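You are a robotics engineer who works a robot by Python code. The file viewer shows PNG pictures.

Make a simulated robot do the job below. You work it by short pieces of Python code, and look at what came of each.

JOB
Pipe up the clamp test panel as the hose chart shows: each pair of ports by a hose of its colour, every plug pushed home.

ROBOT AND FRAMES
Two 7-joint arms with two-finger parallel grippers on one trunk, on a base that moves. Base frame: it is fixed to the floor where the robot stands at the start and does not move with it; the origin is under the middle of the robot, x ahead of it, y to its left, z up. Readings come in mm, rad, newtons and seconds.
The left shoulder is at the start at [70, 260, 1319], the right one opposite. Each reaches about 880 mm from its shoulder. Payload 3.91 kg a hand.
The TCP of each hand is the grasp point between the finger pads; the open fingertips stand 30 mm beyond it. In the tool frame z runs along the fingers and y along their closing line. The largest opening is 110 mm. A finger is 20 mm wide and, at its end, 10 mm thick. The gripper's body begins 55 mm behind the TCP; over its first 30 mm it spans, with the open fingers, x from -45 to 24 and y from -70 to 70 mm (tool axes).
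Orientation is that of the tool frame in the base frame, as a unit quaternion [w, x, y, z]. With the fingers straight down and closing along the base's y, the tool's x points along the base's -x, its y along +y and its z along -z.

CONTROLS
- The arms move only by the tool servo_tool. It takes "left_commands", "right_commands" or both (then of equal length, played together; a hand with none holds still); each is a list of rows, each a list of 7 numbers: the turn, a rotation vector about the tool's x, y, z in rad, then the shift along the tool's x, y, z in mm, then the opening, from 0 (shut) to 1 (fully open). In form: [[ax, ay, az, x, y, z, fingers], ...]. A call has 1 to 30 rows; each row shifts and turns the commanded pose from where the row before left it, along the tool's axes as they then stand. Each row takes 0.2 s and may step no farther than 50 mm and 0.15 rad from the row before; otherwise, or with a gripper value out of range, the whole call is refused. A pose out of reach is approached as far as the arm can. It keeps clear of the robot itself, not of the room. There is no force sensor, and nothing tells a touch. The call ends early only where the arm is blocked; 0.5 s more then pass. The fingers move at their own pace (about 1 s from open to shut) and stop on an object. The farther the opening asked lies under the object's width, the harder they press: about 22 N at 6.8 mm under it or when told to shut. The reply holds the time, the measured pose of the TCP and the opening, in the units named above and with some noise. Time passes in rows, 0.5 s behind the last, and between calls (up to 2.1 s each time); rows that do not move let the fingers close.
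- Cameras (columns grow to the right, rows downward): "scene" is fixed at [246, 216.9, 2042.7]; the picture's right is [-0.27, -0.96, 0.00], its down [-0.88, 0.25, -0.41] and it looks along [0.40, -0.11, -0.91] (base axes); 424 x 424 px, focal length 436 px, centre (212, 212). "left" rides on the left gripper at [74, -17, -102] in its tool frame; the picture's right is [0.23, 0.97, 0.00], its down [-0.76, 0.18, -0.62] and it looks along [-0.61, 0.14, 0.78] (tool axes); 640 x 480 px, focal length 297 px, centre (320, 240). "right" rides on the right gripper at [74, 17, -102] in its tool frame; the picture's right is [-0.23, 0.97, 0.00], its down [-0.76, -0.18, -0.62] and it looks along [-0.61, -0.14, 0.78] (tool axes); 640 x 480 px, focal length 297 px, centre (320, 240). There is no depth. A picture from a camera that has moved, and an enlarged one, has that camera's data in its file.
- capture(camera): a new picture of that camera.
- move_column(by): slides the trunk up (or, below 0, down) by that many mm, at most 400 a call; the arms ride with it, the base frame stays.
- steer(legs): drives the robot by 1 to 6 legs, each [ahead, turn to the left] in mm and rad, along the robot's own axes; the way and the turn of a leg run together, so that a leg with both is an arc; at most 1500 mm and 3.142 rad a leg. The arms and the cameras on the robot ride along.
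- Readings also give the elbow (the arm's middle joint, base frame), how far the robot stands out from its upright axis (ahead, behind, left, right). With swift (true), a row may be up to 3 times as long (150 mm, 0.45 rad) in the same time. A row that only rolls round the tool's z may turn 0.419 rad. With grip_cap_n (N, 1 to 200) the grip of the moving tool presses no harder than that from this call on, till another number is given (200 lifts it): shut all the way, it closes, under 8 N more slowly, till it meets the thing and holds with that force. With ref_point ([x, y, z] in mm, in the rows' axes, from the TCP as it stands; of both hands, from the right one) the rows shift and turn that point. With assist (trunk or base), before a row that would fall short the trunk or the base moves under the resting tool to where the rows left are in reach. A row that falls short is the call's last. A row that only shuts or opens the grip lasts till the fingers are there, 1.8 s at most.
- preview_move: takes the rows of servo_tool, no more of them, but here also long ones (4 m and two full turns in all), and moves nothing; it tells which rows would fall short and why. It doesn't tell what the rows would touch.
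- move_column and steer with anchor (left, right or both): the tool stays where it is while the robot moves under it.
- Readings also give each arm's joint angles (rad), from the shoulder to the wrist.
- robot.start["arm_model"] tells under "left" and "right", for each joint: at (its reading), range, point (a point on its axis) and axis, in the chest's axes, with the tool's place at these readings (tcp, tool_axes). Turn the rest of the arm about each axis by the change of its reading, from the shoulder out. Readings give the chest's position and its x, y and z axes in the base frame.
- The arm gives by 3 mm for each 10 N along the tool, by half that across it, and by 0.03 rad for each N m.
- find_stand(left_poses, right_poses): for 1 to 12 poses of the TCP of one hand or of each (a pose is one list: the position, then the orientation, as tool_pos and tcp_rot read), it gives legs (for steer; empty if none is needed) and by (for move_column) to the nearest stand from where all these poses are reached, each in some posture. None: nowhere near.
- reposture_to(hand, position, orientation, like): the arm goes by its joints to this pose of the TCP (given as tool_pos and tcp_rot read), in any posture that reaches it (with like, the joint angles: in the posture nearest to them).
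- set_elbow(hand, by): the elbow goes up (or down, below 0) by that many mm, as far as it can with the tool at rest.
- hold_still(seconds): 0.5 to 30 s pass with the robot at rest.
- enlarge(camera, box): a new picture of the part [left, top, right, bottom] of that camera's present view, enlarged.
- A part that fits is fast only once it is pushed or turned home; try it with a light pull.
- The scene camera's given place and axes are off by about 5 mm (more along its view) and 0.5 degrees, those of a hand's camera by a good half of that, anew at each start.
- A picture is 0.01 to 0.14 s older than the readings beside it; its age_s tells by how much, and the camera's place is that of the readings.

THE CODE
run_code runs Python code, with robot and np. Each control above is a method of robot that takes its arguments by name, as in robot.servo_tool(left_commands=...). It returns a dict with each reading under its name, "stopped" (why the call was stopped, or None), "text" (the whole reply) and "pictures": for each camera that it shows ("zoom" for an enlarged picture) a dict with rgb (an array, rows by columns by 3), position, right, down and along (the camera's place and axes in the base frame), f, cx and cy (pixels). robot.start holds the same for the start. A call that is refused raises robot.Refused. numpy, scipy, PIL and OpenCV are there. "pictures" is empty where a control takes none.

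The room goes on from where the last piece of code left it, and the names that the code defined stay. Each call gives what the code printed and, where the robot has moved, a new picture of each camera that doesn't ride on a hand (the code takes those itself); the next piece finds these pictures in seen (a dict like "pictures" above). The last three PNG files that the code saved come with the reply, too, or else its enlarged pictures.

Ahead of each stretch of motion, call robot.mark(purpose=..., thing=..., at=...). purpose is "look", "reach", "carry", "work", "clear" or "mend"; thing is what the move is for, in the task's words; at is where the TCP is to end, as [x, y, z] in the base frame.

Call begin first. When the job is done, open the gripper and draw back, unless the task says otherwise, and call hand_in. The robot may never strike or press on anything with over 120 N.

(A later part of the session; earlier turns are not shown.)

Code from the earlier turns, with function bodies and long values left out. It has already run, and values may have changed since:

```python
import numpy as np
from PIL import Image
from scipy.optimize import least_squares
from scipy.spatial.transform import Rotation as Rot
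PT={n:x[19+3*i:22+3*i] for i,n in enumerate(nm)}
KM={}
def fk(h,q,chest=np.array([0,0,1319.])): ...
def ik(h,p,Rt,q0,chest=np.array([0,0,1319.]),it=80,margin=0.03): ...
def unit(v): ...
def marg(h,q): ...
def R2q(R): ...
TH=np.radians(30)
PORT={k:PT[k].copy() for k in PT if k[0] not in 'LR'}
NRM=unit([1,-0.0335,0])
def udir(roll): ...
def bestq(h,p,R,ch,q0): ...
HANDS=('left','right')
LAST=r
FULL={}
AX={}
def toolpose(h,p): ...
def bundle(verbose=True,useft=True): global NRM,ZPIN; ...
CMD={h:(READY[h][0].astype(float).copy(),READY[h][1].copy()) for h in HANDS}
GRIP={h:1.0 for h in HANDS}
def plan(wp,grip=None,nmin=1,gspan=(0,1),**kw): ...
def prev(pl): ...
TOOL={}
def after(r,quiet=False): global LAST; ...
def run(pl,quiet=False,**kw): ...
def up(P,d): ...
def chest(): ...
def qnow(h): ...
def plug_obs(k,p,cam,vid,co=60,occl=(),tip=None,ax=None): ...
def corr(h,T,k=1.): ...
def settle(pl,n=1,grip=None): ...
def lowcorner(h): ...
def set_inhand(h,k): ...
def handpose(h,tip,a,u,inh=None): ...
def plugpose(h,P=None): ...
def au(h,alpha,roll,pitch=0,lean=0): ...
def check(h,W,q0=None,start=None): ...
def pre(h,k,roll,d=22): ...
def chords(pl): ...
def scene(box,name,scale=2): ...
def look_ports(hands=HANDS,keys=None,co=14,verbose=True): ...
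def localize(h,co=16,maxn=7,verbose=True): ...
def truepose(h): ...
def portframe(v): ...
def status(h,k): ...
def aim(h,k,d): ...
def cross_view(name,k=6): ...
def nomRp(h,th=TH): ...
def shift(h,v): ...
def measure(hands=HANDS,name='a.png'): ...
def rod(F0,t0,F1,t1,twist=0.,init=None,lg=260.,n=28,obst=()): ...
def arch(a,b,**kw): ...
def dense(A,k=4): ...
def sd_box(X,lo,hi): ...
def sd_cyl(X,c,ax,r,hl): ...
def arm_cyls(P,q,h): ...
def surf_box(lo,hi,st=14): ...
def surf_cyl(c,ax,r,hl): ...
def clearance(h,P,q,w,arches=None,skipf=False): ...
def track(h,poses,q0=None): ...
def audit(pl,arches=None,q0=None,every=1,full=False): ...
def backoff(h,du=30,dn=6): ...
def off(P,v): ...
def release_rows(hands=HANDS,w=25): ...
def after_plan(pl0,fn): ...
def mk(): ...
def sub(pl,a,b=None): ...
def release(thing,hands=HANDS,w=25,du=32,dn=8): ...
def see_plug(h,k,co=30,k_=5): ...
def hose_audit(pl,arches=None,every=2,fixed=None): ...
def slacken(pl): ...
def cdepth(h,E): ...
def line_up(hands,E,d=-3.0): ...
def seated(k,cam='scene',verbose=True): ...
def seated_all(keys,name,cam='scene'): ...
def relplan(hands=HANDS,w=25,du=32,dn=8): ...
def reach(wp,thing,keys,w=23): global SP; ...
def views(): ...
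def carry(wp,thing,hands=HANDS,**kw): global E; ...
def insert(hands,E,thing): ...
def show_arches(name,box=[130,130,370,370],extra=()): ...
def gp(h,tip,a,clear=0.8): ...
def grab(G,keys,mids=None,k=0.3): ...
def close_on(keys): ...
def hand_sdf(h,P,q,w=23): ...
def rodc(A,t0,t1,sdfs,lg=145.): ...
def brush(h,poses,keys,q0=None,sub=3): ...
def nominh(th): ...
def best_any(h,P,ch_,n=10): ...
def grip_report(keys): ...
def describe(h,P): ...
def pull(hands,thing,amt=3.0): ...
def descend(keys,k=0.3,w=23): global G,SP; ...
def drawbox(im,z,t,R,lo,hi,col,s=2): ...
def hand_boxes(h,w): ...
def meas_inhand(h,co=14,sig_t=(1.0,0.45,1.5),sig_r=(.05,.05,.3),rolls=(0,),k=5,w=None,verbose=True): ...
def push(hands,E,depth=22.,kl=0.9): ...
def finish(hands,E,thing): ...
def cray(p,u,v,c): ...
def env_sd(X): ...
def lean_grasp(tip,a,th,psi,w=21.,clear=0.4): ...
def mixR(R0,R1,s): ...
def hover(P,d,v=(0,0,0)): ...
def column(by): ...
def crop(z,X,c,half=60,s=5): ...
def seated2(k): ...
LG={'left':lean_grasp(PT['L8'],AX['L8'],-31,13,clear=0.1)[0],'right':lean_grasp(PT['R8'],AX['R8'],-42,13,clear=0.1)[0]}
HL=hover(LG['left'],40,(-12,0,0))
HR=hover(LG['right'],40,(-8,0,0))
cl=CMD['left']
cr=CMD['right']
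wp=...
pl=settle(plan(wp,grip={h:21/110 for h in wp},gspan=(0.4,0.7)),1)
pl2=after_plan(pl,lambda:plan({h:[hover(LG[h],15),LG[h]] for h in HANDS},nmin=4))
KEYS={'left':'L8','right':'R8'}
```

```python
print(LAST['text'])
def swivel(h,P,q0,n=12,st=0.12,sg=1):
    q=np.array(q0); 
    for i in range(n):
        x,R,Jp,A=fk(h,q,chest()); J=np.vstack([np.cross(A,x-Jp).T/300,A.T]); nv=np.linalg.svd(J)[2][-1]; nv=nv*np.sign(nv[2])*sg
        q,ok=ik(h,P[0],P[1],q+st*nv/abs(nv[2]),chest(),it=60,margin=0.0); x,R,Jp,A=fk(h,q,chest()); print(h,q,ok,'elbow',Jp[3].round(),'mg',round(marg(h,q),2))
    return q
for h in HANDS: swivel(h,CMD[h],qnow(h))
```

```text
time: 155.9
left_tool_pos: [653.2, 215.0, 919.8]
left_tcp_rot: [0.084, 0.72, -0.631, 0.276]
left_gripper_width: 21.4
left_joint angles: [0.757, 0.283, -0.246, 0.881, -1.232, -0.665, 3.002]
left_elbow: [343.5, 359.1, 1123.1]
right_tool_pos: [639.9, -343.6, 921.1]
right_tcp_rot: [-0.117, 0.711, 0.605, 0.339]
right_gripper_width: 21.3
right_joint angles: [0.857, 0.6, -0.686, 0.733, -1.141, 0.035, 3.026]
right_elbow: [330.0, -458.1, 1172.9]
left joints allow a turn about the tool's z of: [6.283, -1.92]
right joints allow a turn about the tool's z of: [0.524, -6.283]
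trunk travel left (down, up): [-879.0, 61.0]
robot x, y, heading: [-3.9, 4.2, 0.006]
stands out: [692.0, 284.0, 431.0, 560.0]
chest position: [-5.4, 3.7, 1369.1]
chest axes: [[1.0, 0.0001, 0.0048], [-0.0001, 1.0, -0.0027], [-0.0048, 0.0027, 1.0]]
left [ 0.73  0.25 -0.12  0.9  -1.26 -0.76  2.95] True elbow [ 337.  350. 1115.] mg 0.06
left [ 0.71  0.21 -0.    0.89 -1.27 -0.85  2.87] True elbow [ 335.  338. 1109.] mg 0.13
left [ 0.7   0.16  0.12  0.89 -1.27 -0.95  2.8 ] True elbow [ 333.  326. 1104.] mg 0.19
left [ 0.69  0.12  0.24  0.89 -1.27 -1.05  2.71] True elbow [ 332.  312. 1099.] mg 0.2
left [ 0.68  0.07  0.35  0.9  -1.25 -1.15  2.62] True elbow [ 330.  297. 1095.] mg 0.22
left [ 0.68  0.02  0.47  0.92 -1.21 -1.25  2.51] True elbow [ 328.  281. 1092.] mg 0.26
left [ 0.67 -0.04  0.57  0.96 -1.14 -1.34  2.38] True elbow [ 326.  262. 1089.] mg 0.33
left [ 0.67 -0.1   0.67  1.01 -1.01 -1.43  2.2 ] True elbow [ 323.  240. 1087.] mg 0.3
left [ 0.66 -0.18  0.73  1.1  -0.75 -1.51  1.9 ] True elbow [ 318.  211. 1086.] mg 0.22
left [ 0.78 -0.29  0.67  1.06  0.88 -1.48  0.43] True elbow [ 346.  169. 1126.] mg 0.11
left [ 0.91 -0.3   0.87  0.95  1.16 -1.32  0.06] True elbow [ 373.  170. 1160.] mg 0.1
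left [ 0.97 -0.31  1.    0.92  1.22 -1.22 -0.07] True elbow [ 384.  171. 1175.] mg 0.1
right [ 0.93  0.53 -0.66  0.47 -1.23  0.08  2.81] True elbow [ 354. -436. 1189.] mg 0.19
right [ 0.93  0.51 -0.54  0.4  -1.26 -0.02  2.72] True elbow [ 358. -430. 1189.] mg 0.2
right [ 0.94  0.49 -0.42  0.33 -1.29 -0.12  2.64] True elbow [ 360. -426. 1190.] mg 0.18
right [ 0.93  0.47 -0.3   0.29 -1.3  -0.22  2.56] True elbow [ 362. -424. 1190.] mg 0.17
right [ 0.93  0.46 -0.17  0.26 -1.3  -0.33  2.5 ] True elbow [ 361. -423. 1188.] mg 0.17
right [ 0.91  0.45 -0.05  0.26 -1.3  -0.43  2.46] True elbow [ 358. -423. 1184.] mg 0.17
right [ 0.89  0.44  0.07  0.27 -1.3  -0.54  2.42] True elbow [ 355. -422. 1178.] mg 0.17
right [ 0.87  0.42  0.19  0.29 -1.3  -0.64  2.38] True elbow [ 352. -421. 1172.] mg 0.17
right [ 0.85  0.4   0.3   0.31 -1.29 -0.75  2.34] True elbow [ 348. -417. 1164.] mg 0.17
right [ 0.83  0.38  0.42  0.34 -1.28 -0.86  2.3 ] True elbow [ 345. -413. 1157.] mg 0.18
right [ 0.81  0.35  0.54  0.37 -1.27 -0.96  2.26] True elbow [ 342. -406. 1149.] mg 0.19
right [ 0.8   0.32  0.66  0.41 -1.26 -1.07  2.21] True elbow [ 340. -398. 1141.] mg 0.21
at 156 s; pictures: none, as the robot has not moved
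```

```python
ni=nominh(TH)
def pre0(h,k,roll,d=22): return handpose(h,PORT[k]-d*NRM,NRM,udir(roll),inh=ni)
PS={'LG L':('left',LG['left']),'LG R':('right',LG['right']),'1A':('left',pre0('left','1A',90,-20)),'1B':('left',pre0('left','1B',90,-20)),'C3+':('right',pre0('right','C3+',-10,-20)),'C3-':('right',pre0('right','C3-',-35,-20)),'P':('right',pre0('right','P',-90,-20)),'AIR':('left',pre0('left','AIR',0,-20)),
 'Rset':('right',gp('right',np.array([530,-335,ZPIN]),np.array([0,-1.,0]))),'Lset':('left',gp('left',np.array([546,345,ZPIN]),unit([.34,.94,0])))}
for z in(1369,1319,1270):
    print('== trunk',z)
    for n_,(h,P) in PS.items(): print(n_,[(float(a),b.tolist()) for a,b,c in best_any(h,P,np.array([0,0,z*1.]))])
```

```text
== trunk 1369
LG L [(0.46, [0.72, 0.05, 0.28, 0.71, -0.93, -1.05, 2.35]), (0.25, [0.68, -0.14, 0.6, 0.89, -0.49, -1.33, 1.74])]
LG R [(0.51, [0.79, 0.12, 0.98, 0.55, -0.74, -1.36, 1.63]), (0.42, [0.97, 0.02, 1.16, 0.55, 0.74, -1.36, 0.2])]
1A [(0.85, [0.64, 0.44, -0.78, 1.1, -0.47, 0.55, 2.12]), (0.12, [1.05, -0.28, 1.54, 0.8, 1.27, -1.84, -1.71])]
1B [(0.8, [0.67, 0.4, -0.91, 0.9, -0.37, 0.7, 2.11]), (0.29, [1.05, -0.11, 1.93, 0.5, 1.14, -1.49, -1.79])]
C3+ [(0.18, [0.73, -0.11, -0.46, 1.64, 0.45, -1.82, 0.15]), (0.17, [1.59, 0.27, -1.59, 1.52, -1.24, -0.43, 2.83])]
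C3- [(0.21, [1.47, 0.49, -1.18, 1.67, -1.17, -0.33, 2.79]), (0.04, [0.82, -0.27, -0.12, 1.73, 0.73, -1.96, -0.15])]
P [(0.86, [0.58, 0.46, -0.75, 1.1, -0.43, 0.56, 2.09]), (0.14, [1.01, -0.26, 2.26, 0.81, -1.23, -1.82, 0.27])]
AIR [(-3.5, [1.12, -0.73, -0.78, 0.21, -0.03, -1.05, 1.01])]
Rset [(0.1, [0.46, 0.27, -0.62, 1.41, 0.0, -1.9, 2.01])]
Lset [(0.24, [0.4, 0.36, -0.65, 1.54, 0.0, -1.77, 1.73])]
== trunk 1319
LG L [(0.36, [0.73, -0.04, 0.51, 0.9, -1.04, -1.32, 2.36]), (0.12, [0.71, -0.27, 0.62, 1.12, 0.03, -1.53, 1.28])]
LG R [(0.46, [0.82, 0.07, 1.09, 0.72, -1.0, -1.55, 1.86]), (0.38, [0.98, -0.02, 0.98, 0.72, 1.0, -1.55, 0.07])]
1A [(0.83, [0.63, 0.47, -0.67, 1.27, -0.55, 0.42, 2.17]), (0.0, [1.26, -0.39, 2.33, 1.17, -0.96, -1.99, 0.05])]
1B [(0.85, [0.64, 0.45, -0.77, 1.11, -0.48, 0.54, 2.12]), (0.11, [1.05, -0.28, 1.52, 0.81, 1.27, -1.86, -1.7])]
C3+ [(0.11, [1.71, 0.27, -1.61, 1.54, -1.27, -0.33, 2.88]), (0.08, [0.8, -0.15, -0.38, 1.66, 0.27, -1.92, 0.27])]
C3- [(0.15, [1.59, 0.48, -1.19, 1.65, -1.22, -0.25, 2.85]), (-0.03, [0.91, -0.3, -0.05, 1.73, 0.53, -2.03, 0.02])]
P [(0.86, [0.56, 0.49, -0.63, 1.27, -0.51, 0.42, 2.14]), (0.02, [1.23, -0.37, 2.34, 1.2, -0.86, -1.97, -0.07])]
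AIR [(-2.68, [1.21, -0.74, -0.71, 0.23, -0.04, -1.14, 0.99])]
Rset [(-0.04, [0.48, 0.29, -0.58, 1.54, 0.0, -2.04, 1.96])]
Lset [(0.1, [0.41, 0.37, -0.6, 1.67, 0.0, -1.9, 1.68]), (-4.54, [0.85, 0.34, -0.84, 1.11, -1.84, -1.26, 3.5])]
== trunk 1270
LG L [(0.24, [0.79, -0.16, 0.73, 1.04, -1.12, -1.58, 2.32]), (0.13, [0.81, -0.27, 0.45, 1.11, 0.92, -1.62, 0.59])]
LG R [(0.2, [0.92, -0.03, 0.71, 0.91, 1.06, -1.8, 0.18]), (0.04, [0.91, 0.49, -0.24, 0.65, -1.42, -0.33, 2.9])]
1A [(0.77, [0.64, 0.48, -0.57, 1.39, -0.63, 0.31, 2.23]), (-0.12, [1.03, -0.5, 1.25, 1.32, 1.01, -2.08, -1.15])]
1B [(0.83, [0.63, 0.47, -0.66, 1.27, -0.55, 0.41, 2.17]), (-0.0, [1.26, -0.39, 2.33, 1.18, -0.96, -1.99, 0.05])]
C3+ [(0.08, [1.82, 0.26, -1.63, 1.53, -1.29, -0.23, 2.91]), (-0.02, [0.89, -0.19, -0.31, 1.67, 0.16, -2.02, 0.32])]
C3- [(0.11, [1.71, 0.46, -1.21, 1.6, -1.26, -0.17, 2.89]), (-0.1, [1.02, -0.33, 0.02, 1.71, 0.38, -2.09, 0.14])]
P [(0.8, [0.56, 0.5, -0.54, 1.41, -0.59, 0.3, 2.2]), (-0.11, [1.03, -0.49, 1.35, 1.35, 0.94, -2.06, -1.16])]
AIR [(-2.16, [1.29, -0.76, -0.63, 0.24, -0.06, -1.21, 0.98])]
Rset [(-0.2, [0.51, 0.29, -0.55, 1.65, 0.0, -2.17, 1.92]), (-6.58, [1.04, -0.0, 0.19, 0.19, -1.88, -2.32, 3.49])]
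Lset [(-0.04, [0.45, 0.36, -0.55, 1.77, -0.0, -2.03, 1.62]), (-5.85, [1.04, 0.41, -1.1, 1.19, -1.85, -0.95, 3.58])]
at 156 s; pictures: none, as the robot has not moved
```

```python
robot.mark(purpose='reach',thing='blue hose for 1A to C3+',at=LG['right'][0].tolist())
r=robot.set_elbow(hand='right',by=-50); after(r); print(r['text'])
```

```text
t 156.8 stopped stopped (right hand): the arm was blocked; the commanded pose is now the measured one trunk 1369.5
  left [655.38 210.46 918.97] err [ 2.24 -4.27  0.9 ] [ 0.08  0.05 -0.1 ] w 21.4 q [ 0.76  0.28 -0.25  0.88 -1.23 -0.67  3.  ]
  right [ 641.37 -346.89  911.51] err [ 1.08 -0.9  -0.29] [-6.48 -0.26 -6.39] w 21.3 q [ 0.79  0.59 -0.56  0.84 -1.14 -0.16  3.06]
time: 156.8
left_tool_pos: [654.6, 209.1, 920.4]
left_tcp_rot: [0.084, 0.72, -0.632, 0.273]
left_gripper_width: 21.4
left_joint angles: [0.756, 0.281, -0.246, 0.883, -1.23, -0.667, 3.002]
left_elbow: [343.0, 360.5, 1125.0]
right_tool_pos: [642.0, -348.5, 911.5]
right_tcp_rot: [-0.085, 0.732, 0.597, 0.317]
right_gripper_width: 21.3
right_joint angles: [0.785, 0.592, -0.559, 0.838, -1.136, -0.157, 3.06]
right_elbow: [317.6, -455.3, 1159.3]
right hand out of reach, approached as far as the arm can: row 1
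trunk travel left (down, up): [-880.0, 60.0]
robot x, y, heading: [-3.7, 4.2, 0.006]
stands out: [694.0, 284.0, 426.0, 556.0]
chest position: [-2.3, -1.4, 1369.5]
chest axes: [[1.0, -0.0001, 0.0017], [0.0001, 1.0, 0.0013], [-0.0017, -0.0013, 1.0]]
stopped (right hand): the arm was blocked; the commanded pose is now the measured one
at 157 s; pictures: scene
```

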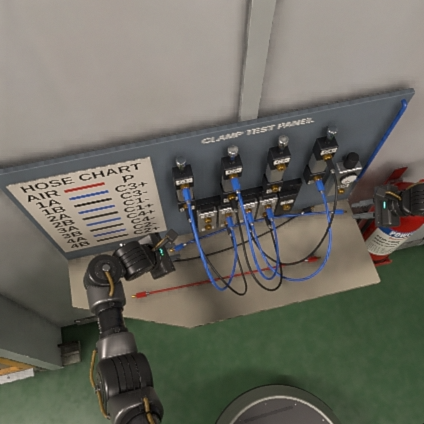

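```python
print(KM['right']['rng'])
r=robot.preview_move(right_commands=[[0,0,0,0,0,0,GRIP['right']]]); print(r['text'])
for c in HANDS: FULL[c]=robot.capture(camera=c)['pictures'][c]; TOOL[c]=toolpose(c,FULL[c]); print(c,TOOL[c][0],CMD[c][0],np.degrees(Rot.from_matrix(TOOL[c][1]@CMD[c][1].T).as_rotvec()))
scene([310,130,424,290],'a.png')
Image.fromarray(np.hstack([FULL[h]['rgb'] for h in HANDS]).astype(np.uint8)).save('b.png')
x,R_,J_,A_=fk('right',qnow('right'),chest()); print(J_)
```

```text
[[-1.15  2.97]
 [-0.4   2.57]
 [-2.57  2.57]
 [ 0.03  2.51]
 [-1.47  1.47]
 [-2.01  2.01]
 [-3.    3.  ]]
every row is in reach
left [655.38 210.46 918.97] [653.14 214.73 918.07] [ 0.08  0.05 -0.1 ]
right [ 641.37 -346.89  911.51] [ 640.29 -345.99  911.79] [-6.48 -0.26 -6.39]
[[  69.8  -187.8  1369.6 ]
 [  69.8  -260.1  1369.6 ]
 [ 136.34 -323.5  1303.01]
 [ 316.92 -457.65 1159.62]
 [ 544.24 -490.36 1114.17]
 [ 573.84 -442.4  1060.92]
 [ 593.64 -414.86 1017.62]]
at 157 s; pictures: scene, a.png, b.png
```

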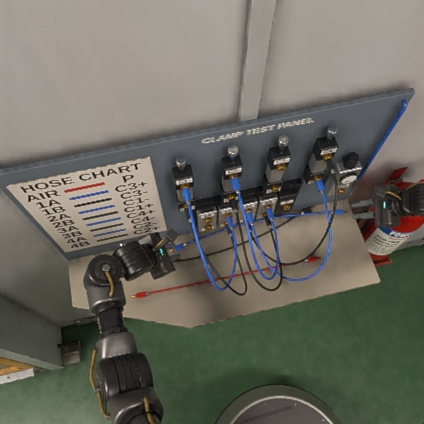

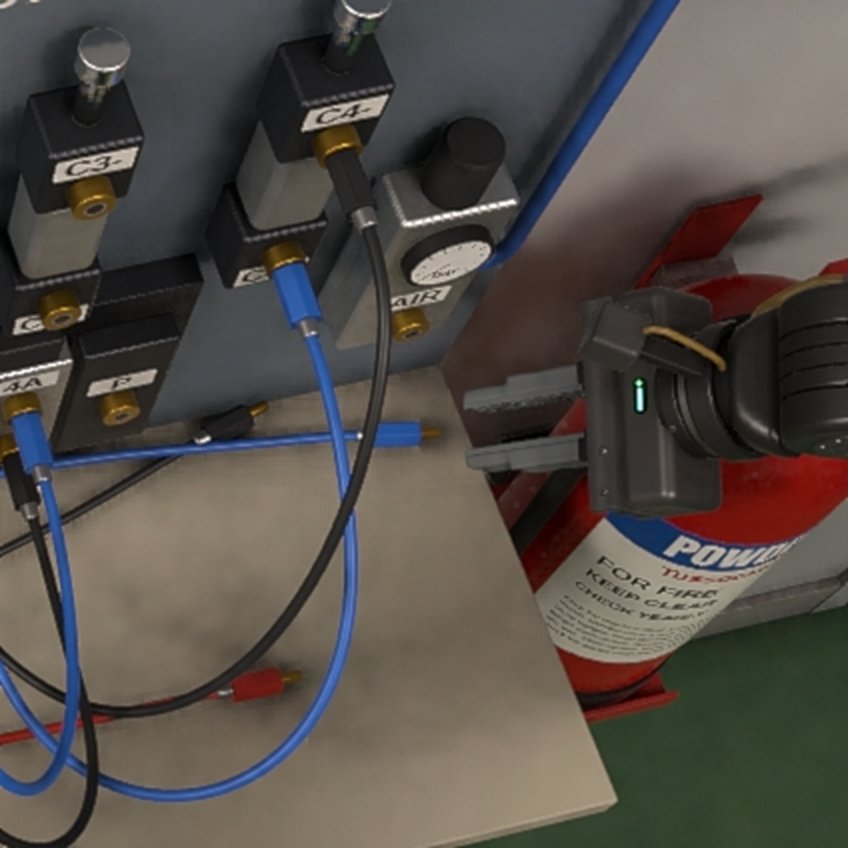

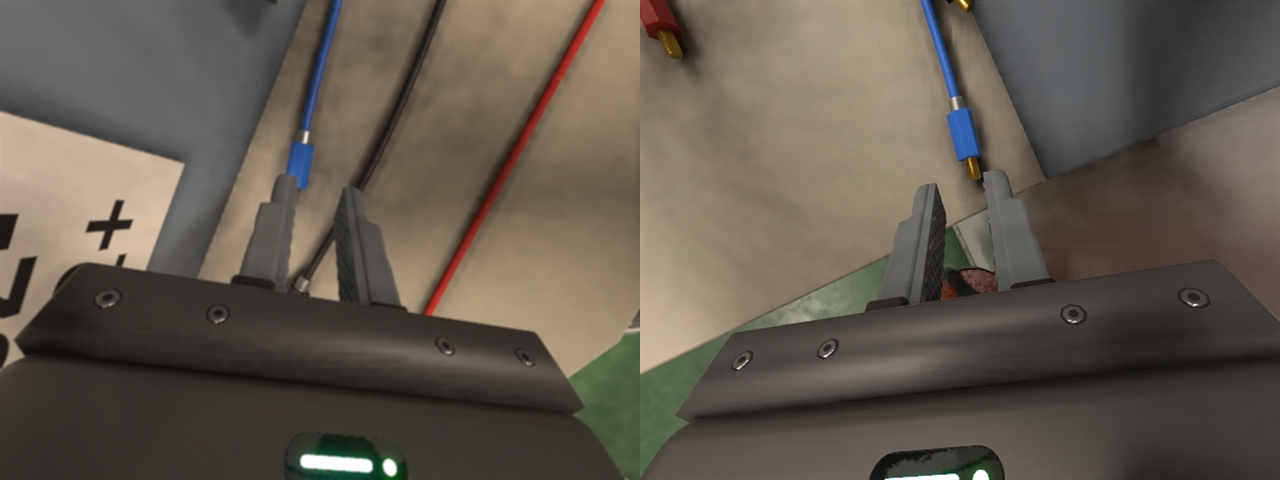

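```python
CMD['right']=(TOOL['right'][0].copy(),TOOL['right'][1].copy())
def yawed(a,deg): return Rot.from_rotvec([0,0,np.radians(deg)]).as_matrix()@a
def lg_y(tip,a,th,psi,dy,**kw):
    a2=yawed(a,dy); return lean_grasp(np.array(tip)-26*a+26*a2,a2,th,psi,**kw)
tR=np.array([664.3,-328.3,ZPIN]); q0=qnow('right'); q0[6]=2.98
for chx,chz in((0,1369),(0,1329),(50,1369),(50,1419)):
    print('chest',chx,chz)
    for th in(-50,-42,-34):
        for dy in(0,9):
            P=lg_y(tR,AX['R8'],th,13,dy,clear=0.1)[0]; q,e,mg,J=bestq('right',P[0],P[1],np.array([chx,0,chz*1.]),q0)
            en,_=clearance('right',P,q,21,skipf=True); k=min(en,key=en.get); print('  ',th,dy,q,'e %.1f mg %.2f'%(e,mg),k,en[k].round())
print(robot.find_stand(left_poses=[list(LG['left'][0])+list(R2q(LG['left'][1]))],right_poses=[list(LG['right'][0])+list(R2q(LG['right'][1]))])['text'])
```

```text
chest 0 1369
   -50 0 [ 1.05  0.38 -1.57  0.18 -0.74  0.95  3.24] e 4.7 mg -0.24 rail 17.0
   -50 9 [ 1.07  0.37 -1.81  0.18 -0.58  1.12  3.35] e 16.3 mg -0.35 rail 8.0
   -42 0 [ 1.07  0.38 -1.32  0.2  -0.97  0.62  3.03] e 0.6 mg -0.03 rail 12.0
   -42 9 [ 1.1   0.34 -1.79  0.18 -0.72  0.97  3.27] e 6.1 mg -0.26 rail 6.0
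   -34 0 [ 0.77  0.24  0.5   0.52 -1.05 -1.05  2.18] e 0.0 mg 0.41 cam 5.0
   -34 9 [ 1.13  0.33 -1.6   0.19 -0.93  0.69  3.09] e 1.0 mg -0.08 rail 5.0
chest 0 1329
   -50 0 [ 1.1   0.42 -1.37  0.21 -1.02  0.8   3.02] e 0.4 mg -0.02 rail 17.0
   -50 9 [ 1.13  0.37 -1.81  0.18 -0.73  1.15  3.27] e 6.1 mg -0.27 rail 8.0
   -42 0 [ 0.99  0.45 -0.57  0.33 -1.25 -0.02  2.73] e 0.0 mg 0.22 rail 12.0
   -42 9 [ 1.17  0.36 -1.66  0.19 -0.96  0.89  3.09] e 0.8 mg -0.09 rail 6.0
   -34 0 [ 0.78  0.23  0.54  0.64 -1.25 -1.14  2.39] e 0.1 mg 0.21 cam 5.0
   -34 9 [ 1.13  0.41 -1.06  0.28 -1.2   0.23  2.81] e 0.1 mg 0.19 rail 5.0
chest 50 1369
   -50 0 [ 0.85  0.52 -0.67  0.42 -1.22  0.26  2.73] e 0.0 mg 0.25 rail 17.0
   -50 9 [ 1.04  0.42 -1.59  0.22 -0.94  1.    2.99] e 0.3 mg 0.01 rail 8.0
   -42 0 [ 0.69  0.48 -0.22  0.69 -1.29 -0.26  2.76] e 0.0 mg 0.18 rail 12.0
   -42 9 [ 0.96  0.49 -0.93  0.4  -1.21  0.29  2.74] e 0.0 mg 0.25 rail 6.0
   -34 0 [ 0.62  0.4   0.02  0.84 -1.33 -0.63  2.78] e 0.0 mg 0.14 cam 5.0
   -34 9 [ 0.79  0.49 -0.44  0.67 -1.29 -0.26  2.76] e 0.0 mg 0.18 rail 5.0
chest 50 1419
   -50 0 [ 0.93  0.4  -1.41  0.2  -0.8   0.88  3.07] e 0.8 mg -0.07 rail 17.0
   -50 9 [ 0.96  0.38 -1.75  0.18 -0.56  1.11  3.28] e 8.4 mg -0.28 rail 8.0
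   -42 0 [ 0.85  0.45 -0.74  0.34 -1.09  0.19  2.72] e 0.0 mg 0.28 rail 12.0
   -42 9 [ 0.99  0.37 -1.6   0.2  -0.81  0.86  3.07] e 0.8 mg -0.07 rail 6.0
   -34 0 [ 0.6   0.21  0.54  0.66 -1.11 -1.02  2.18] e 0.0 mg 0.36 cam 5.0
   -34 9 [ 0.92  0.43 -0.92  0.34 -1.1   0.17  2.72] e 0.0 mg 0.28 rail 5.0
legs: [[75.0, 0.0]]
by: -100.0
at 157 s; pictures: scene
```

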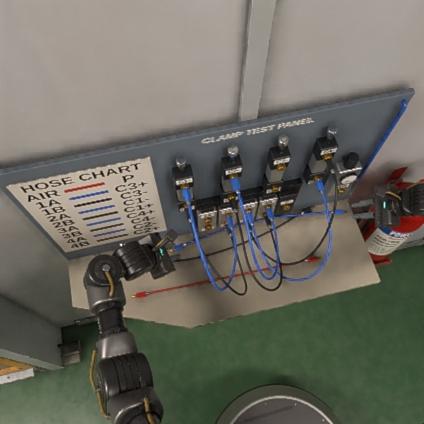

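```python
def curve(h,P,ch,q0,q3s):
    out=[];q=np.array(q0,float)
    for v in q3s:
        def f(y):
            qq=np.r_[y[:2],v,y[2:]]; x,R,_,_=fk(h,qq,ch); return np.r_[(x-P[0])/2,Rot.from_matrix(R@P[1].T).as_rotvec()*150]
        s=least_squares(f,np.delete(q,2),max_nfev=60); q=np.r_[s.x[:2],v,s.x[2:]]; out.append((q.copy(),np.linalg.norm(s.fun)*2))
    return out
for chz,th in((1369,-34),(1369,-37),(1369,-42),(1339,-37),(1319,-42)):
    P=lean_grasp(tR,AX['R8'],th,13,clear=0.1)[0]; print('trunk',chz,'th',th)
    for q,e in curve('right',P,np.array([0,0,chz*1.]),[0.8,0.12,1.0,0.55,-0.74,-1.36,1.63],np.arange(1.0,-1.3,-0.3)): print('   ',q,round(e,1))
# joint-space path to the low-elbow posture
Ph=hover(lean_grasp(tR,AX['R8'],-42,13,clear=0.1)[0],30,(-5,0,5))
for q3 in(0.3,0.6,0.9):
    qt,e=curve('right',Ph,chest(),[0.8,0.12,1.0,0.55,-0.74,-1.36,1.63],[1.0,q3])[-1]; print(qt,e)
    for s in np.linspace(0,1,6):
        q=qnow('right')*(1-s)+qt*s; x,R_,_,_=fk('right',q,chest()); en,_=clearance('right',(x,R_),q,21); k=min(en,key=en.get); print('   ',x.round(),k,en[k].round())
```

```text
trunk 1369 th -34
    [ 0.74 -0.06  1.    0.91 -0.4  -1.51  1.33] 15.8
    [ 0.77 -0.12  0.7   0.99  0.61 -1.57  0.6 ] 37.0
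    [ 0.76 -0.04  0.4   1.    1.43 -1.82 -0.01] 73.8
    [ 0.86  0.13  0.1   0.51  2.22 -2.32 -0.72] 75.1
    [ 0.86  0.17 -0.2   0.39  2.25 -2.6  -0.61] 73.1
    [ 0.87  0.2  -0.5   0.31  2.28 -2.87 -0.48] 73.2
    [ 0.89  0.23 -0.8   0.25  2.32 -3.13 -0.33] 75.0
    [ 0.9   0.25 -1.1   0.2   2.38 -3.37 -0.17] 78.5
trunk 1369 th -37
    [ 0.76 -0.04  1.    0.84 -0.31 -1.5   1.24] 3.5
    [ 0.79 -0.11  0.7   0.98  0.77 -1.63  0.44] 46.9
    [ 0.79  0.02  0.4   0.89  1.68 -1.94 -0.29] 76.9
    [ 0.85  0.14  0.1   0.5   2.18 -2.37 -0.7 ] 76.6
    [ 0.86  0.18 -0.2   0.38  2.23 -2.66 -0.61] 75.4
    [ 0.87  0.21 -0.5   0.3   2.26 -2.93 -0.49] 76.0
    [ 0.88  0.23 -0.8   0.24  2.3  -3.19 -0.35] 78.3
    [ 0.9   0.26 -1.1   0.19  2.37 -3.43 -0.18] 82.3
trunk 1369 th -42
    [ 0.78  0.11  1.    0.57 -0.72 -1.38  1.6 ] 0.0
    [ 0.83  0.27  0.7   0.28 -0.94 -1.07  1.89] 0.0
    [ 0.96  0.36  0.4  -0.02 -0.95 -0.77  1.93] 3.3
    [ 0.96  0.37  0.1   0.04 -1.1  -0.54  2.18] 10.0
    [ 0.96  0.39 -0.2   0.12 -1.17 -0.3   2.4 ] 12.9
    [ 0.97  0.4  -0.5   0.19 -1.18 -0.05  2.58] 12.8
    [ 0.99  0.42 -0.8   0.26 -1.13  0.19  2.76] 10.2
    [ 1.02  0.43 -1.1   0.3  -1.03  0.42  2.95] 5.2
trunk 1339 th -37
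    [ 0.77  0.    1.    0.85 -0.75 -1.54  1.68] 0.0
    [ 0.78  0.2   0.7   0.59 -1.15 -1.22  2.19] 0.0
    [ 0.81  0.29  0.4   0.5  -1.23 -0.95  2.38] 0.0
    [ 0.85  0.36  0.1   0.46 -1.26 -0.68  2.52] 0.0
    [ 0.88  0.41 -0.2   0.46 -1.25 -0.43  2.67] 0.0
    [ 0.92  0.46 -0.5   0.52 -1.22 -0.19  2.83] 0.0
    [ 0.95  0.52 -0.8   0.61 -1.13  0.03  3.01] 0.0
    [ 1.    0.58 -1.1   0.72 -0.99  0.21  3.22] 0.0
trunk 1319 th -42
    [ 0.82  0.13  1.    0.63 -1.13 -1.45  2.02] 0.0
    [ 0.83  0.26  0.7   0.47 -1.25 -1.15  2.25] 0.0
    [ 0.86  0.34  0.4   0.39 -1.29 -0.88  2.38] 0.0
    [ 0.9   0.39  0.1   0.35 -1.31 -0.61  2.49] 0.0
    [ 0.94  0.43 -0.2   0.36 -1.31 -0.35  2.62] 0.0
    [ 0.96  0.47 -0.5   0.44 -1.27 -0.09  2.78] 0.0
    [ 0.98  0.53 -0.8   0.58 -1.17  0.14  2.98] 0.0
    [ 1.02  0.6  -1.1   0.72 -1.01  0.32  3.2 ] 0.0
[ 0.87  0.39  0.3   0.27 -1.25 -0.75  2.3 ] 5.351215032322482e-13
    [ 642. -347.  911.] fing 27.0
    [ 661. -370.  920.] fing 14.0
    [ 667. -383.  922.] fing 20.0
    [ 665. -383.  919.] fing 20.0
    [ 657. -368.  913.] fing 17.0
    [ 646. -339.  910.] fing 27.0
[ 0.82  0.33  0.6   0.37 -1.22 -1.02  2.19] 1.910431316555953e-12
    [ 642. -347.  911.] fing 27.0
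    [ 668. -370.  927.] fing 8.0
    [ 677. -384.  931.] cam 18.0
    [ 673. -386.  926.] cam 21.0
    [ 662. -371.  917.] fing 13.0
    [ 646. -339.  910.] fing 27.0
[ 0.79  0.22  0.9   0.51 -1.14 -1.3   2.03] 5.393049782089261e-13
    [ 642. -347.  911.] fing 27.0
    [ 680. -366.  938.] fing 3.0
    [ 694. -382.  948.] cam 6.0
    [ 690. -387.  943.] cam 11.0
    [ 672. -373.  927.] fing 9.0
    [ 646. -339.  910.] fing 27.0
at 157 s; pictures: none, as the robot has not moved
```

```python
tL=np.array([681.5,207.8,ZPIN])
LG={'left':lean_grasp(tL,AX['L8'],-31,13,clear=0.1)[0],'right':lean_grasp(tR,AX['R8'],-38,13,clear=0.1)[0]}
def uof(P,a): return unit(-P[1][:,2]+(P[1][:,2]@a)*a)
UU={'left':uof(LG['left'],AX['L8']),'right':uof(LG['right'],AX['R8'])}
for q,e in curve('left',LG['left'],np.array([0,0,1339.]),qnow('left'),[-0.25,0,0.2,0.4]): print('L',q,round(e,1))
for q,e in curve('right',LG['right'],np.array([0,0,1339.]),[0.92,0.46,-0.5,0.52,-1.22,-0.19,2.83],[-0.4,-0.55,-0.7]): print('R',q,round(e,1))
wp={h:[up(off(LG[h],12*UU[h]),30)] for h in HANDS}
pl=settle(plan(wp,nmin=4),1); Qe=audit(pl); pv=prev(pl)
for h in HANDS:
    for dz in(30,15,0):
        en,a=clearance(h,up(off(LG[h],12*UU[h]),dz),Qe[h],21); print(h,dz,{k:round(v) for k,v in en.items() if v<30},{k:round(v) for k,v in a.items() if v<40})
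```

```text
L [ 0.82  0.23 -0.25  0.73 -1.14 -0.67  2.89] 0.0
L [ 0.78  0.16  0.    0.74 -1.14 -0.87  2.73] 0.0
L [ 0.75  0.09  0.2   0.77 -1.1  -1.03  2.57] 0.0
L [ 0.72  0.    0.4   0.83 -1.   -1.2   2.37] 0.0
R [ 0.92  0.44 -0.4   0.45 -1.24 -0.24  2.74] 0.0
R [ 0.93  0.47 -0.55  0.49 -1.21 -0.12  2.83] 0.0
R [ 0.95  0.49 -0.7   0.54 -1.17 -0.01  2.92] 0.0
left ik True min margin 0.04 end q [ 0.77  0.14  0.06  0.79 -1.19 -0.93  2.75]
   env  29 21 13(cam) 9(cam) 9(cam)
   hose 44 38 32 29 29
right ik True min margin 0.02 end q [ 0.88  0.45 -0.3   0.55 -1.28 -0.33  2.78]
   env  26 17 8(cam) 5(cam) 5(cam)
   hose 142 134 126 122 122
preview n=5: every row is in reach
left 30 {'fing': 16, 'fing2': 16, 'rail': 11, 'cam': 10} {'2B:cam': 30}
left 15 {'fing': 16, 'fing2': 16, 'rail': 11, 'cam': 16} {}
left 0 {'fing': 12, 'fing2': 16, 'rail': 11, 'cam': 26} {}
right 30 {'fing': 20, 'fing2': 19, 'rail': 14, 'cam': 6} {}
right 15 {'fing': 20, 'fing2': 19, 'rail': 14, 'cam': 6} {}
right 0 {'fing': 12, 'fing2': 19, 'rail': 14, 'cam': 10} {}
at 157 s; pictures: scene
```

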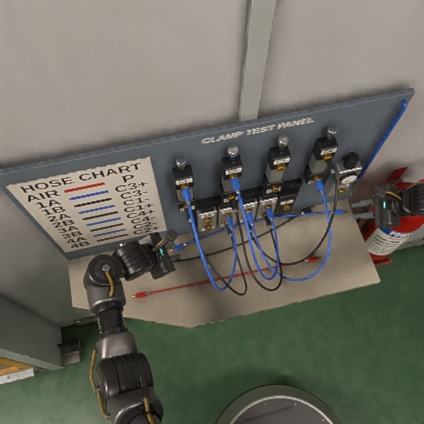

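```python
wp={'left':[up(off(LG['left'],14*UU['left']+[-3,0,0]),30)],'right':[up(off(LG['right'],14*UU['right']+[-7,0,0]),30)]}
pl=settle(plan(wp,nmin=4),1)
robot.mark(purpose='reach',thing='blue hose for 1A to C3+',at=LG['left'][0].tolist())
run(pl)
ok=all(np.linalg.norm(TOOL[h][0]-CMD[h][0])<6 for h in HANDS)
if ok:
    column(-30)
    SP={h:see_plug(h,KEYS[h],co=40) for h in HANDS}
    Image.fromarray(np.hstack([SP[h][2] for h in HANDS])).save('a.png')
views(); print(LAST['chest position'],LAST['chest axes'])
```

```text
t 158.6 stopped None trunk 1371.3
  left [669.66 192.97 932.48] err [-1.83 -1.07  4.18] [-0.09 -0.22 -0.04] w 21.4 q [ 0.8   0.21 -0.16  0.79 -1.19 -0.76  2.9 ]
  right [ 645.39 -340.99  919.09] err [ -4.49 -22.83  -8.17] [ 2.12  2.58 -8.28] w 21.3 q [ 0.84  0.52 -0.43  0.62 -1.21 -0.19  2.99]
[-7.4, 2.4, 1371.3] [[1.0, 0.0022, 0.0063], [-0.0022, 1.0, -0.0019], [-0.0063, 0.0019, 1.0]]
at 159 s; pictures: scene, b.png, c.png
```

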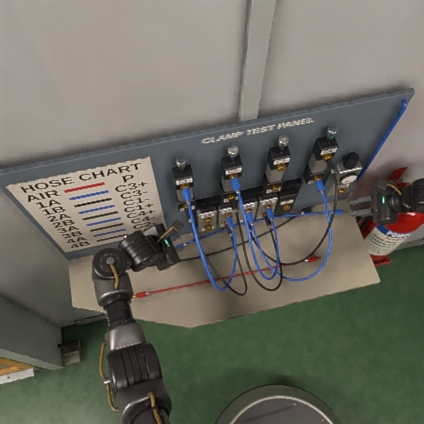

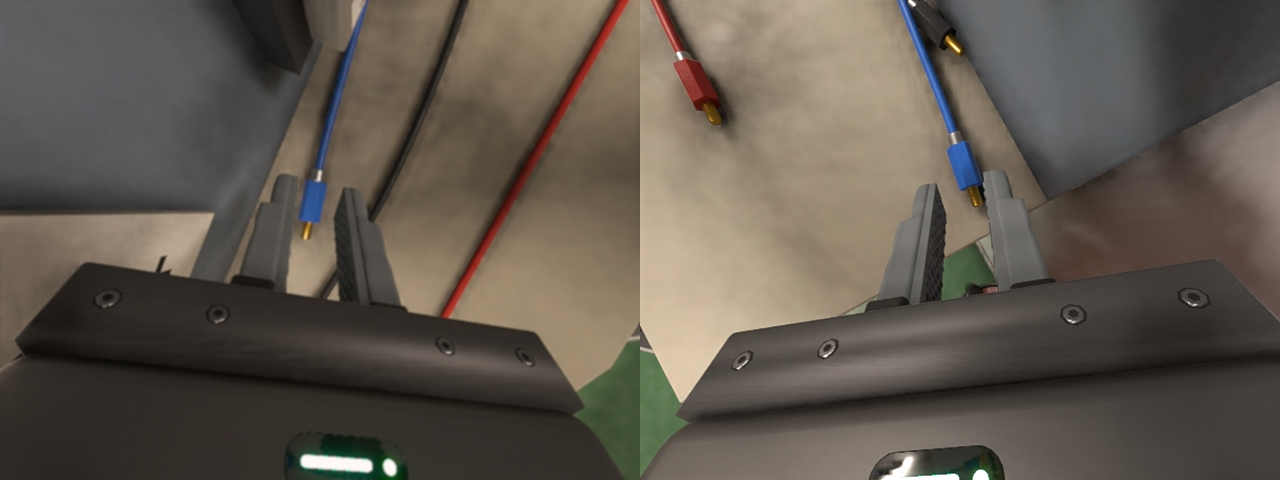

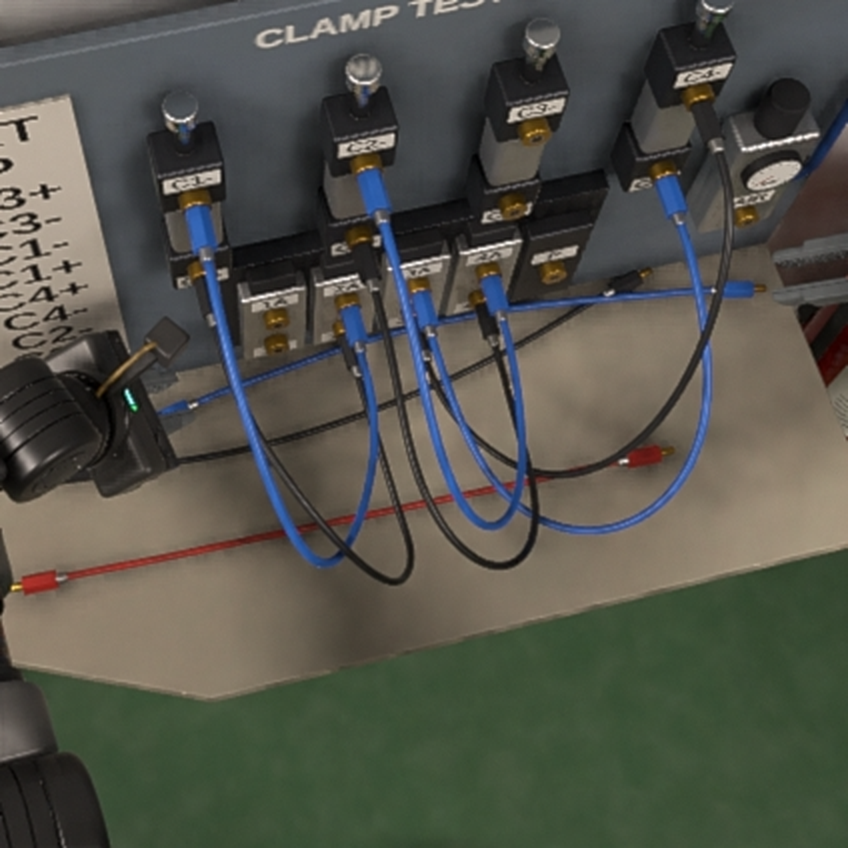

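```python
print(LAST['text']); print(robot.start['pictures'].keys())
z=robot.enlarge(camera='scene',box=[334,150,424,240])['pictures']['zoom']; Image.fromarray(z['rgb'].astype(np.uint8)).resize((848,848),Image.LANCZOS).save('a.png')
s0=robot.start['pictures']['scene']['rgb'].astype(np.uint8); Image.fromarray(s0[140:290,324:424]).resize((600,900),Image.LANCZOS).save('b.png')
Image.fromarray(np.hstack([robot.start['pictures'][h]['rgb'] for h in HANDS]).astype(np.uint8)).save('c.png')
for q in([0.857,0.6,-0.686,0.733,-1.141,0.035,3.026],[0.785,0.592,-0.559,0.838,-1.136,-0.157,3.06],qnow('right')):
    x,R_,J_,A_=fk('right',np.array(q),np.array([0,0,1369.])); print(x.round(),J_[3:].round().tolist())
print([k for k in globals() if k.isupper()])
```

```text
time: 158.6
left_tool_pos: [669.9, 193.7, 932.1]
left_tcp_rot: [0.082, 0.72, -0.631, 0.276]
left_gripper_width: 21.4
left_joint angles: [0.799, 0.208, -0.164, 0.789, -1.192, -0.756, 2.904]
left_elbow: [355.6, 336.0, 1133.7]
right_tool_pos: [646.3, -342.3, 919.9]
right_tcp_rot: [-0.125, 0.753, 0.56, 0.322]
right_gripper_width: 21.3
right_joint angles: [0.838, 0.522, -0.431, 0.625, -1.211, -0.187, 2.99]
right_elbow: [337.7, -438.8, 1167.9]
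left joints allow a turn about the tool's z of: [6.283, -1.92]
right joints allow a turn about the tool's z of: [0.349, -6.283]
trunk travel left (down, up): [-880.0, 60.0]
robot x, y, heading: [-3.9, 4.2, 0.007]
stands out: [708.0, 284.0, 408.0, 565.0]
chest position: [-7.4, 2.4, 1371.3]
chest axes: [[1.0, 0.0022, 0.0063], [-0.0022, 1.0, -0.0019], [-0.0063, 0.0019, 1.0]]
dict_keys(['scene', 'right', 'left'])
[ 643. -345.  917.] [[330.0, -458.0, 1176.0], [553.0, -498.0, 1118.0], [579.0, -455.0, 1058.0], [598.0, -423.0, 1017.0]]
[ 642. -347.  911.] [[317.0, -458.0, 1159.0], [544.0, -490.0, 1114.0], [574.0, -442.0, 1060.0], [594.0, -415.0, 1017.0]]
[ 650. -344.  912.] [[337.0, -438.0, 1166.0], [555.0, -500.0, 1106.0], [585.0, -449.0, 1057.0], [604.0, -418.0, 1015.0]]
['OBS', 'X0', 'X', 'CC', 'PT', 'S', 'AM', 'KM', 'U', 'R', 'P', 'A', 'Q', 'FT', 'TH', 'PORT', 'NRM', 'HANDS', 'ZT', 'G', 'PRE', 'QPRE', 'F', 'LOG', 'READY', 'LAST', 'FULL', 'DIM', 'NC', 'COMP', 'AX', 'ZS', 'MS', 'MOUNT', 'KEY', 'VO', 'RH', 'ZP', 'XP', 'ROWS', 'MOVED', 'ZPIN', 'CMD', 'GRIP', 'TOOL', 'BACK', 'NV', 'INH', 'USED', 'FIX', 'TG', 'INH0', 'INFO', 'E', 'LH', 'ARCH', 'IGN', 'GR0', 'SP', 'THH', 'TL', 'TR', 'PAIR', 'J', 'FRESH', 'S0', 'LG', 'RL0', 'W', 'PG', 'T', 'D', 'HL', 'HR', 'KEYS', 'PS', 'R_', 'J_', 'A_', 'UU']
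at 159 s; pictures: a.png, b.png, c.png
```

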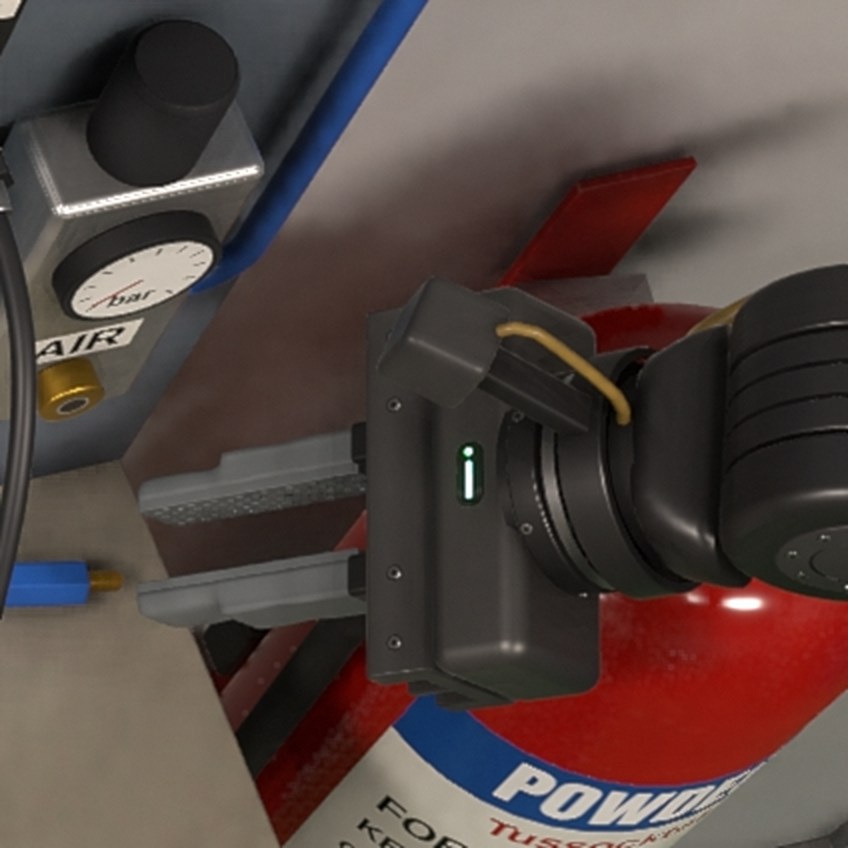

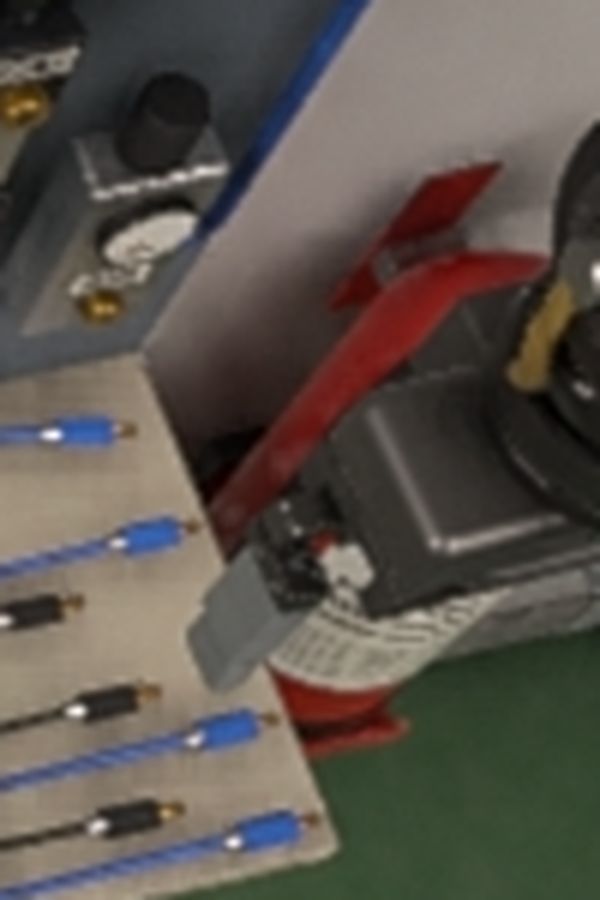

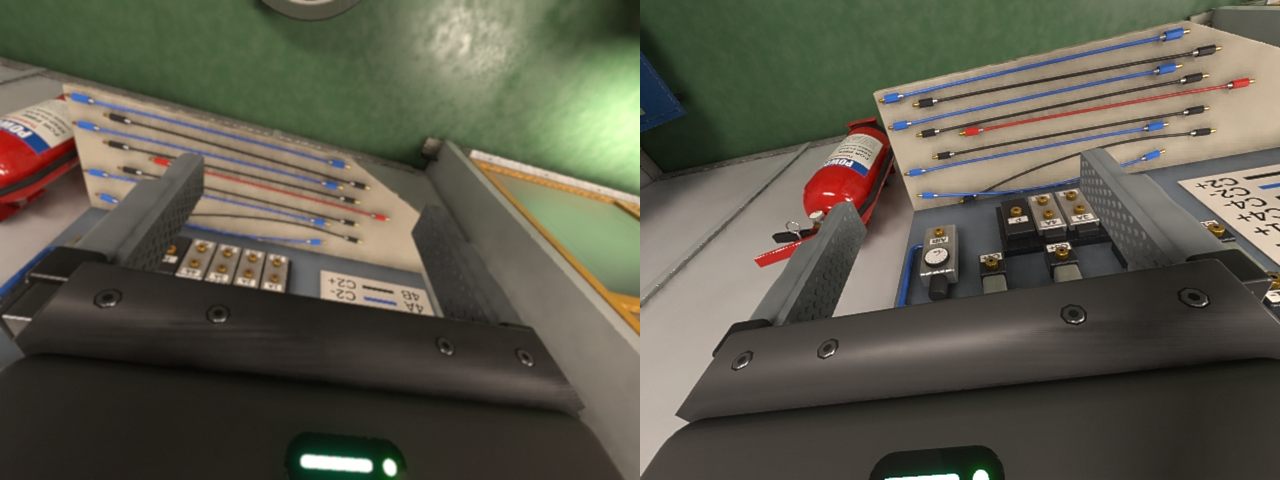

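```python
pr=robot.start['pictures']['right']; pl_=robot.start['pictures']['left']; ps=robot.start['pictures']['scene']
Image.fromarray(pr['rgb'][100:290,90:280].astype(np.uint8)).resize((950,950),Image.LANCZOS).save('a.png')
Image.fromarray(pl_['rgb'][80:240,0:120].astype(np.uint8)).resize((720,960),Image.LANCZOS).save('b.png')
def ry(p,u,v): d=np.array(p['along'])+(u-p['cx'])/p['f']*np.array(p['right'])+(v-p['cy'])/p['f']*np.array(p['down']); return np.array(p['position'],float),d
print(pr['position'],pl_['position'])
for n_,(u,v) in dict(gauge=(176,215),ring=(153,228),lev_end=(115,260),lev_root=(165,243),black_end=(135,238),shoulder=(195,190)).items():
    o,d=ry(pr,u,v); print(n_,[(o+d*(x-o[0])/d[0]).round().tolist() for x in(560,590,620,650)])
```

```text
[ 351.7 -150.  1460.6] [ 226.5   83.5 1445.2]
gauge [[560.0, -437.0, 1059.0], [590.0, -478.0, 1001.0], [620.0, -520.0, 943.0], [650.0, -561.0, 885.0]]
ring [[560.0, -466.0, 1085.0], [590.0, -511.0, 1031.0], [620.0, -557.0, 977.0], [650.0, -602.0, 923.0]]
lev_end [[560.0, -492.0, 1153.0], [590.0, -541.0, 1108.0], [620.0, -591.0, 1064.0], [650.0, -640.0, 1020.0]]
lev_root [[560.0, -423.0, 1135.0], [590.0, -462.0, 1088.0], [620.0, -501.0, 1041.0], [650.0, -540.0, 994.0]]
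black_end [[560.0, -487.0, 1104.0], [590.0, -535.0, 1053.0], [620.0, -584.0, 1002.0], [650.0, -632.0, 951.0]]
shoulder [[560.0, -432.0, 978.0], [590.0, -473.0, 909.0], [620.0, -514.0, 839.0], [650.0, -554.0, 770.0]]
at 159 s; pictures: a.png, b.png
```

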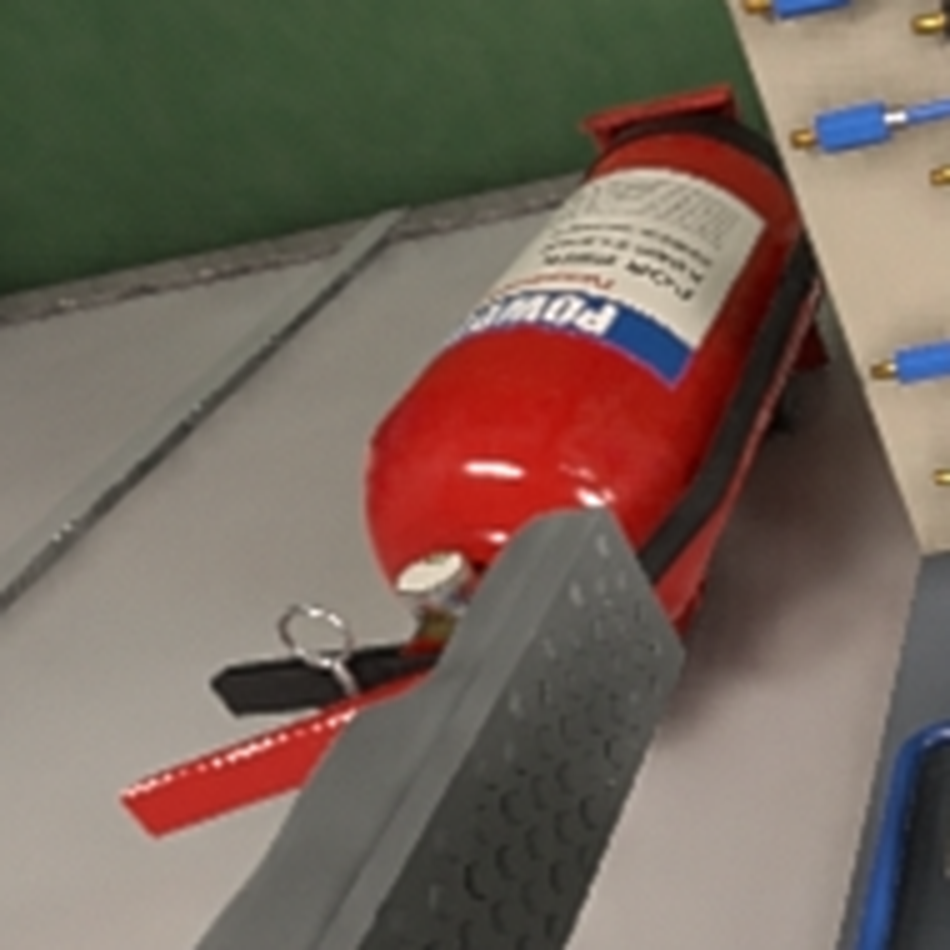

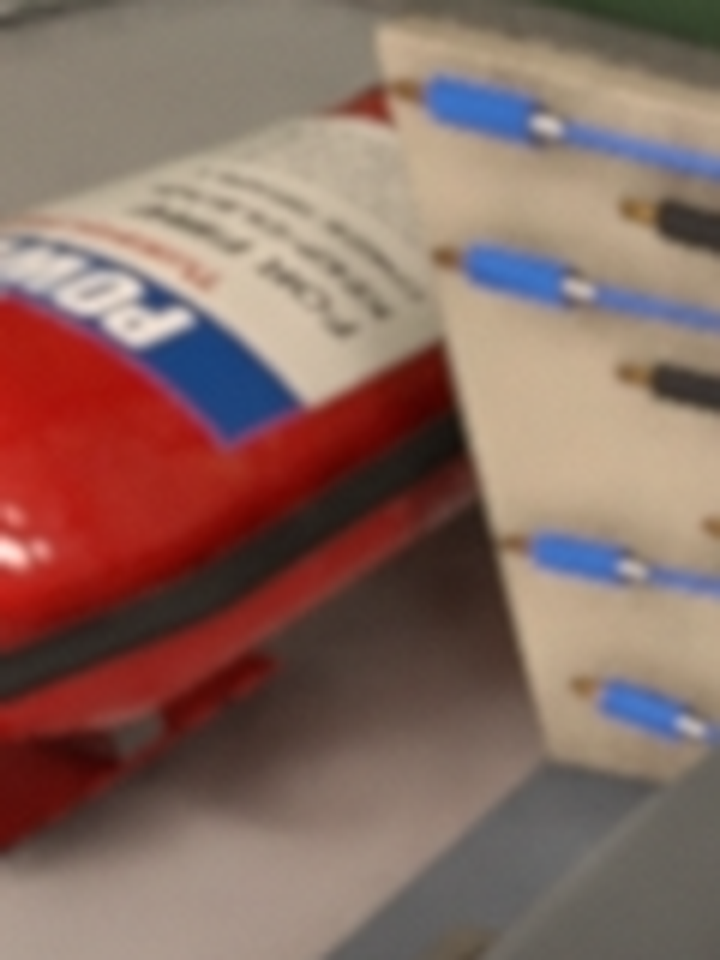

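```python
def trian(rs):
    A=np.zeros((3,3));b=np.zeros(3)
    for o,d in rs: d=unit(d); M=np.eye(3)-np.outer(d,d); A+=M;b+=M@o
    X=np.linalg.solve(A,b); return X,[np.linalg.norm(np.cross(X-o,unit(d))).round(1) for o,d in rs]
print('band corner',trian([ry(pr,229.4,170),ry(pl_,50.8,148),ry(ps,375.6,227)]))
print('P foot',trian([ry(pr,90+607/5,100+310/5),ry(pl_,185/6,80+318/6),ry(ps,334+500/9.42,150+797/9.42)]))
print('tray corner',trian([ry(pr,90+585/5,100+125/5),ry(ps,324+408/6,140+728/6)]))
# silhouette rays of the bottle in the right camera (plan view)
for u,v in((90+400/5,100+400/5),(90+560/5,100+205/5),(90+735/5,100+490/5),(90+812/5,100+300/5)):
    o,d=ry(pr,u,v); print('az',np.degrees(np.arctan2(d[1],d[0])).round(1))
for u,v in((334+848/9.42,150+690/9.42),(324+505/6,140+595/6),(324+410/6,140+680/6),(324+215/6,140+510/6),(324+400/6,140+290/6)):
    o,d=ry(ps,u,v); print('scene az',np.degrees(np.arctan2(d[1],d[0])).round(1))
```

```text
band corner (array([ 590.83, -407.04,  834.74]), [np.float64(8.1), np.float64(6.9), np.float64(14.1)])
P foot (array([ 557.14, -425.67,  849.43]), [np.float64(13.0), np.float64(5.3), np.float64(17.1)])
tray corner (array([ 540.59, -530.91,  566.97]), [np.float64(8.7), np.float64(8.7)])
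az -60.4
az -60.6
az -41.6
az -41.8
scene az -67.2
scene az -67.5
scene az -67.5
scene az -57.2
scene az -57.4
at 159 s; pictures: none, as the robot has not moved
```

```python
Pm=TOOL['right']; Ru=lean_grasp(tR,AX['R8'],-26,15)[0][1]
wp={'right':[(Pm[0]+[-10,8,10],mixR(Pm[1],Ru,0.35)),(Pm[0]+[-40,22,36],Ru)]}
pl=settle(plan(wp,nmin=4),1); audit(pl); pv=prev(pl)
robot.mark(purpose='mend',thing='right wrist off the fire extinguisher',at=wp['right'][-1][0].tolist())
run(pl); print(LAST['chest position'],LAST['chest axes'])
z=robot.enlarge(camera='scene',box=[324,150,424,250])['pictures']['zoom']; Image.fromarray(z['rgb'].astype(np.uint8)).resize((848,848),Image.LANCZOS).save('a.png')
Image.fromarray(np.hstack([FULL[h]['rgb'] for h in HANDS]).astype(np.uint8)).save('b.png')
```

```text
right ik False min margin 0.0 end q [ 0.63  0.39  0.05  1.09 -1.47 -0.81  3.  ]
   env  14(cam) 22 40 45 45
   hose 126 121 98 87 87
preview n=5: every row is in reach
t 162.6 stopped None trunk 1369.9
  left [675.27 192.2  926.84] err [ 3.78 -1.84 -1.47] [ 0.01  0.18 -0.08] w 21.4 q [ 0.8   0.21 -0.16  0.79 -1.2  -0.76  2.91]
  right [ 612.67 -328.05  956.61] err [ 7.28 -9.06  1.52] [ 3.48  1.37 -1.82] w 21.3 q [ 0.74 -0.19  1.09  1.34 -0.81 -1.83  1.7 ]
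[-0.9, 0.9, 1369.9] [[1.0, 0.0023, -0.0003], [-0.0023, 1.0, -0.0001], [0.0003, 0.0001, 1.0]]
at 163 s; pictures: scene, a.png, b.png
```

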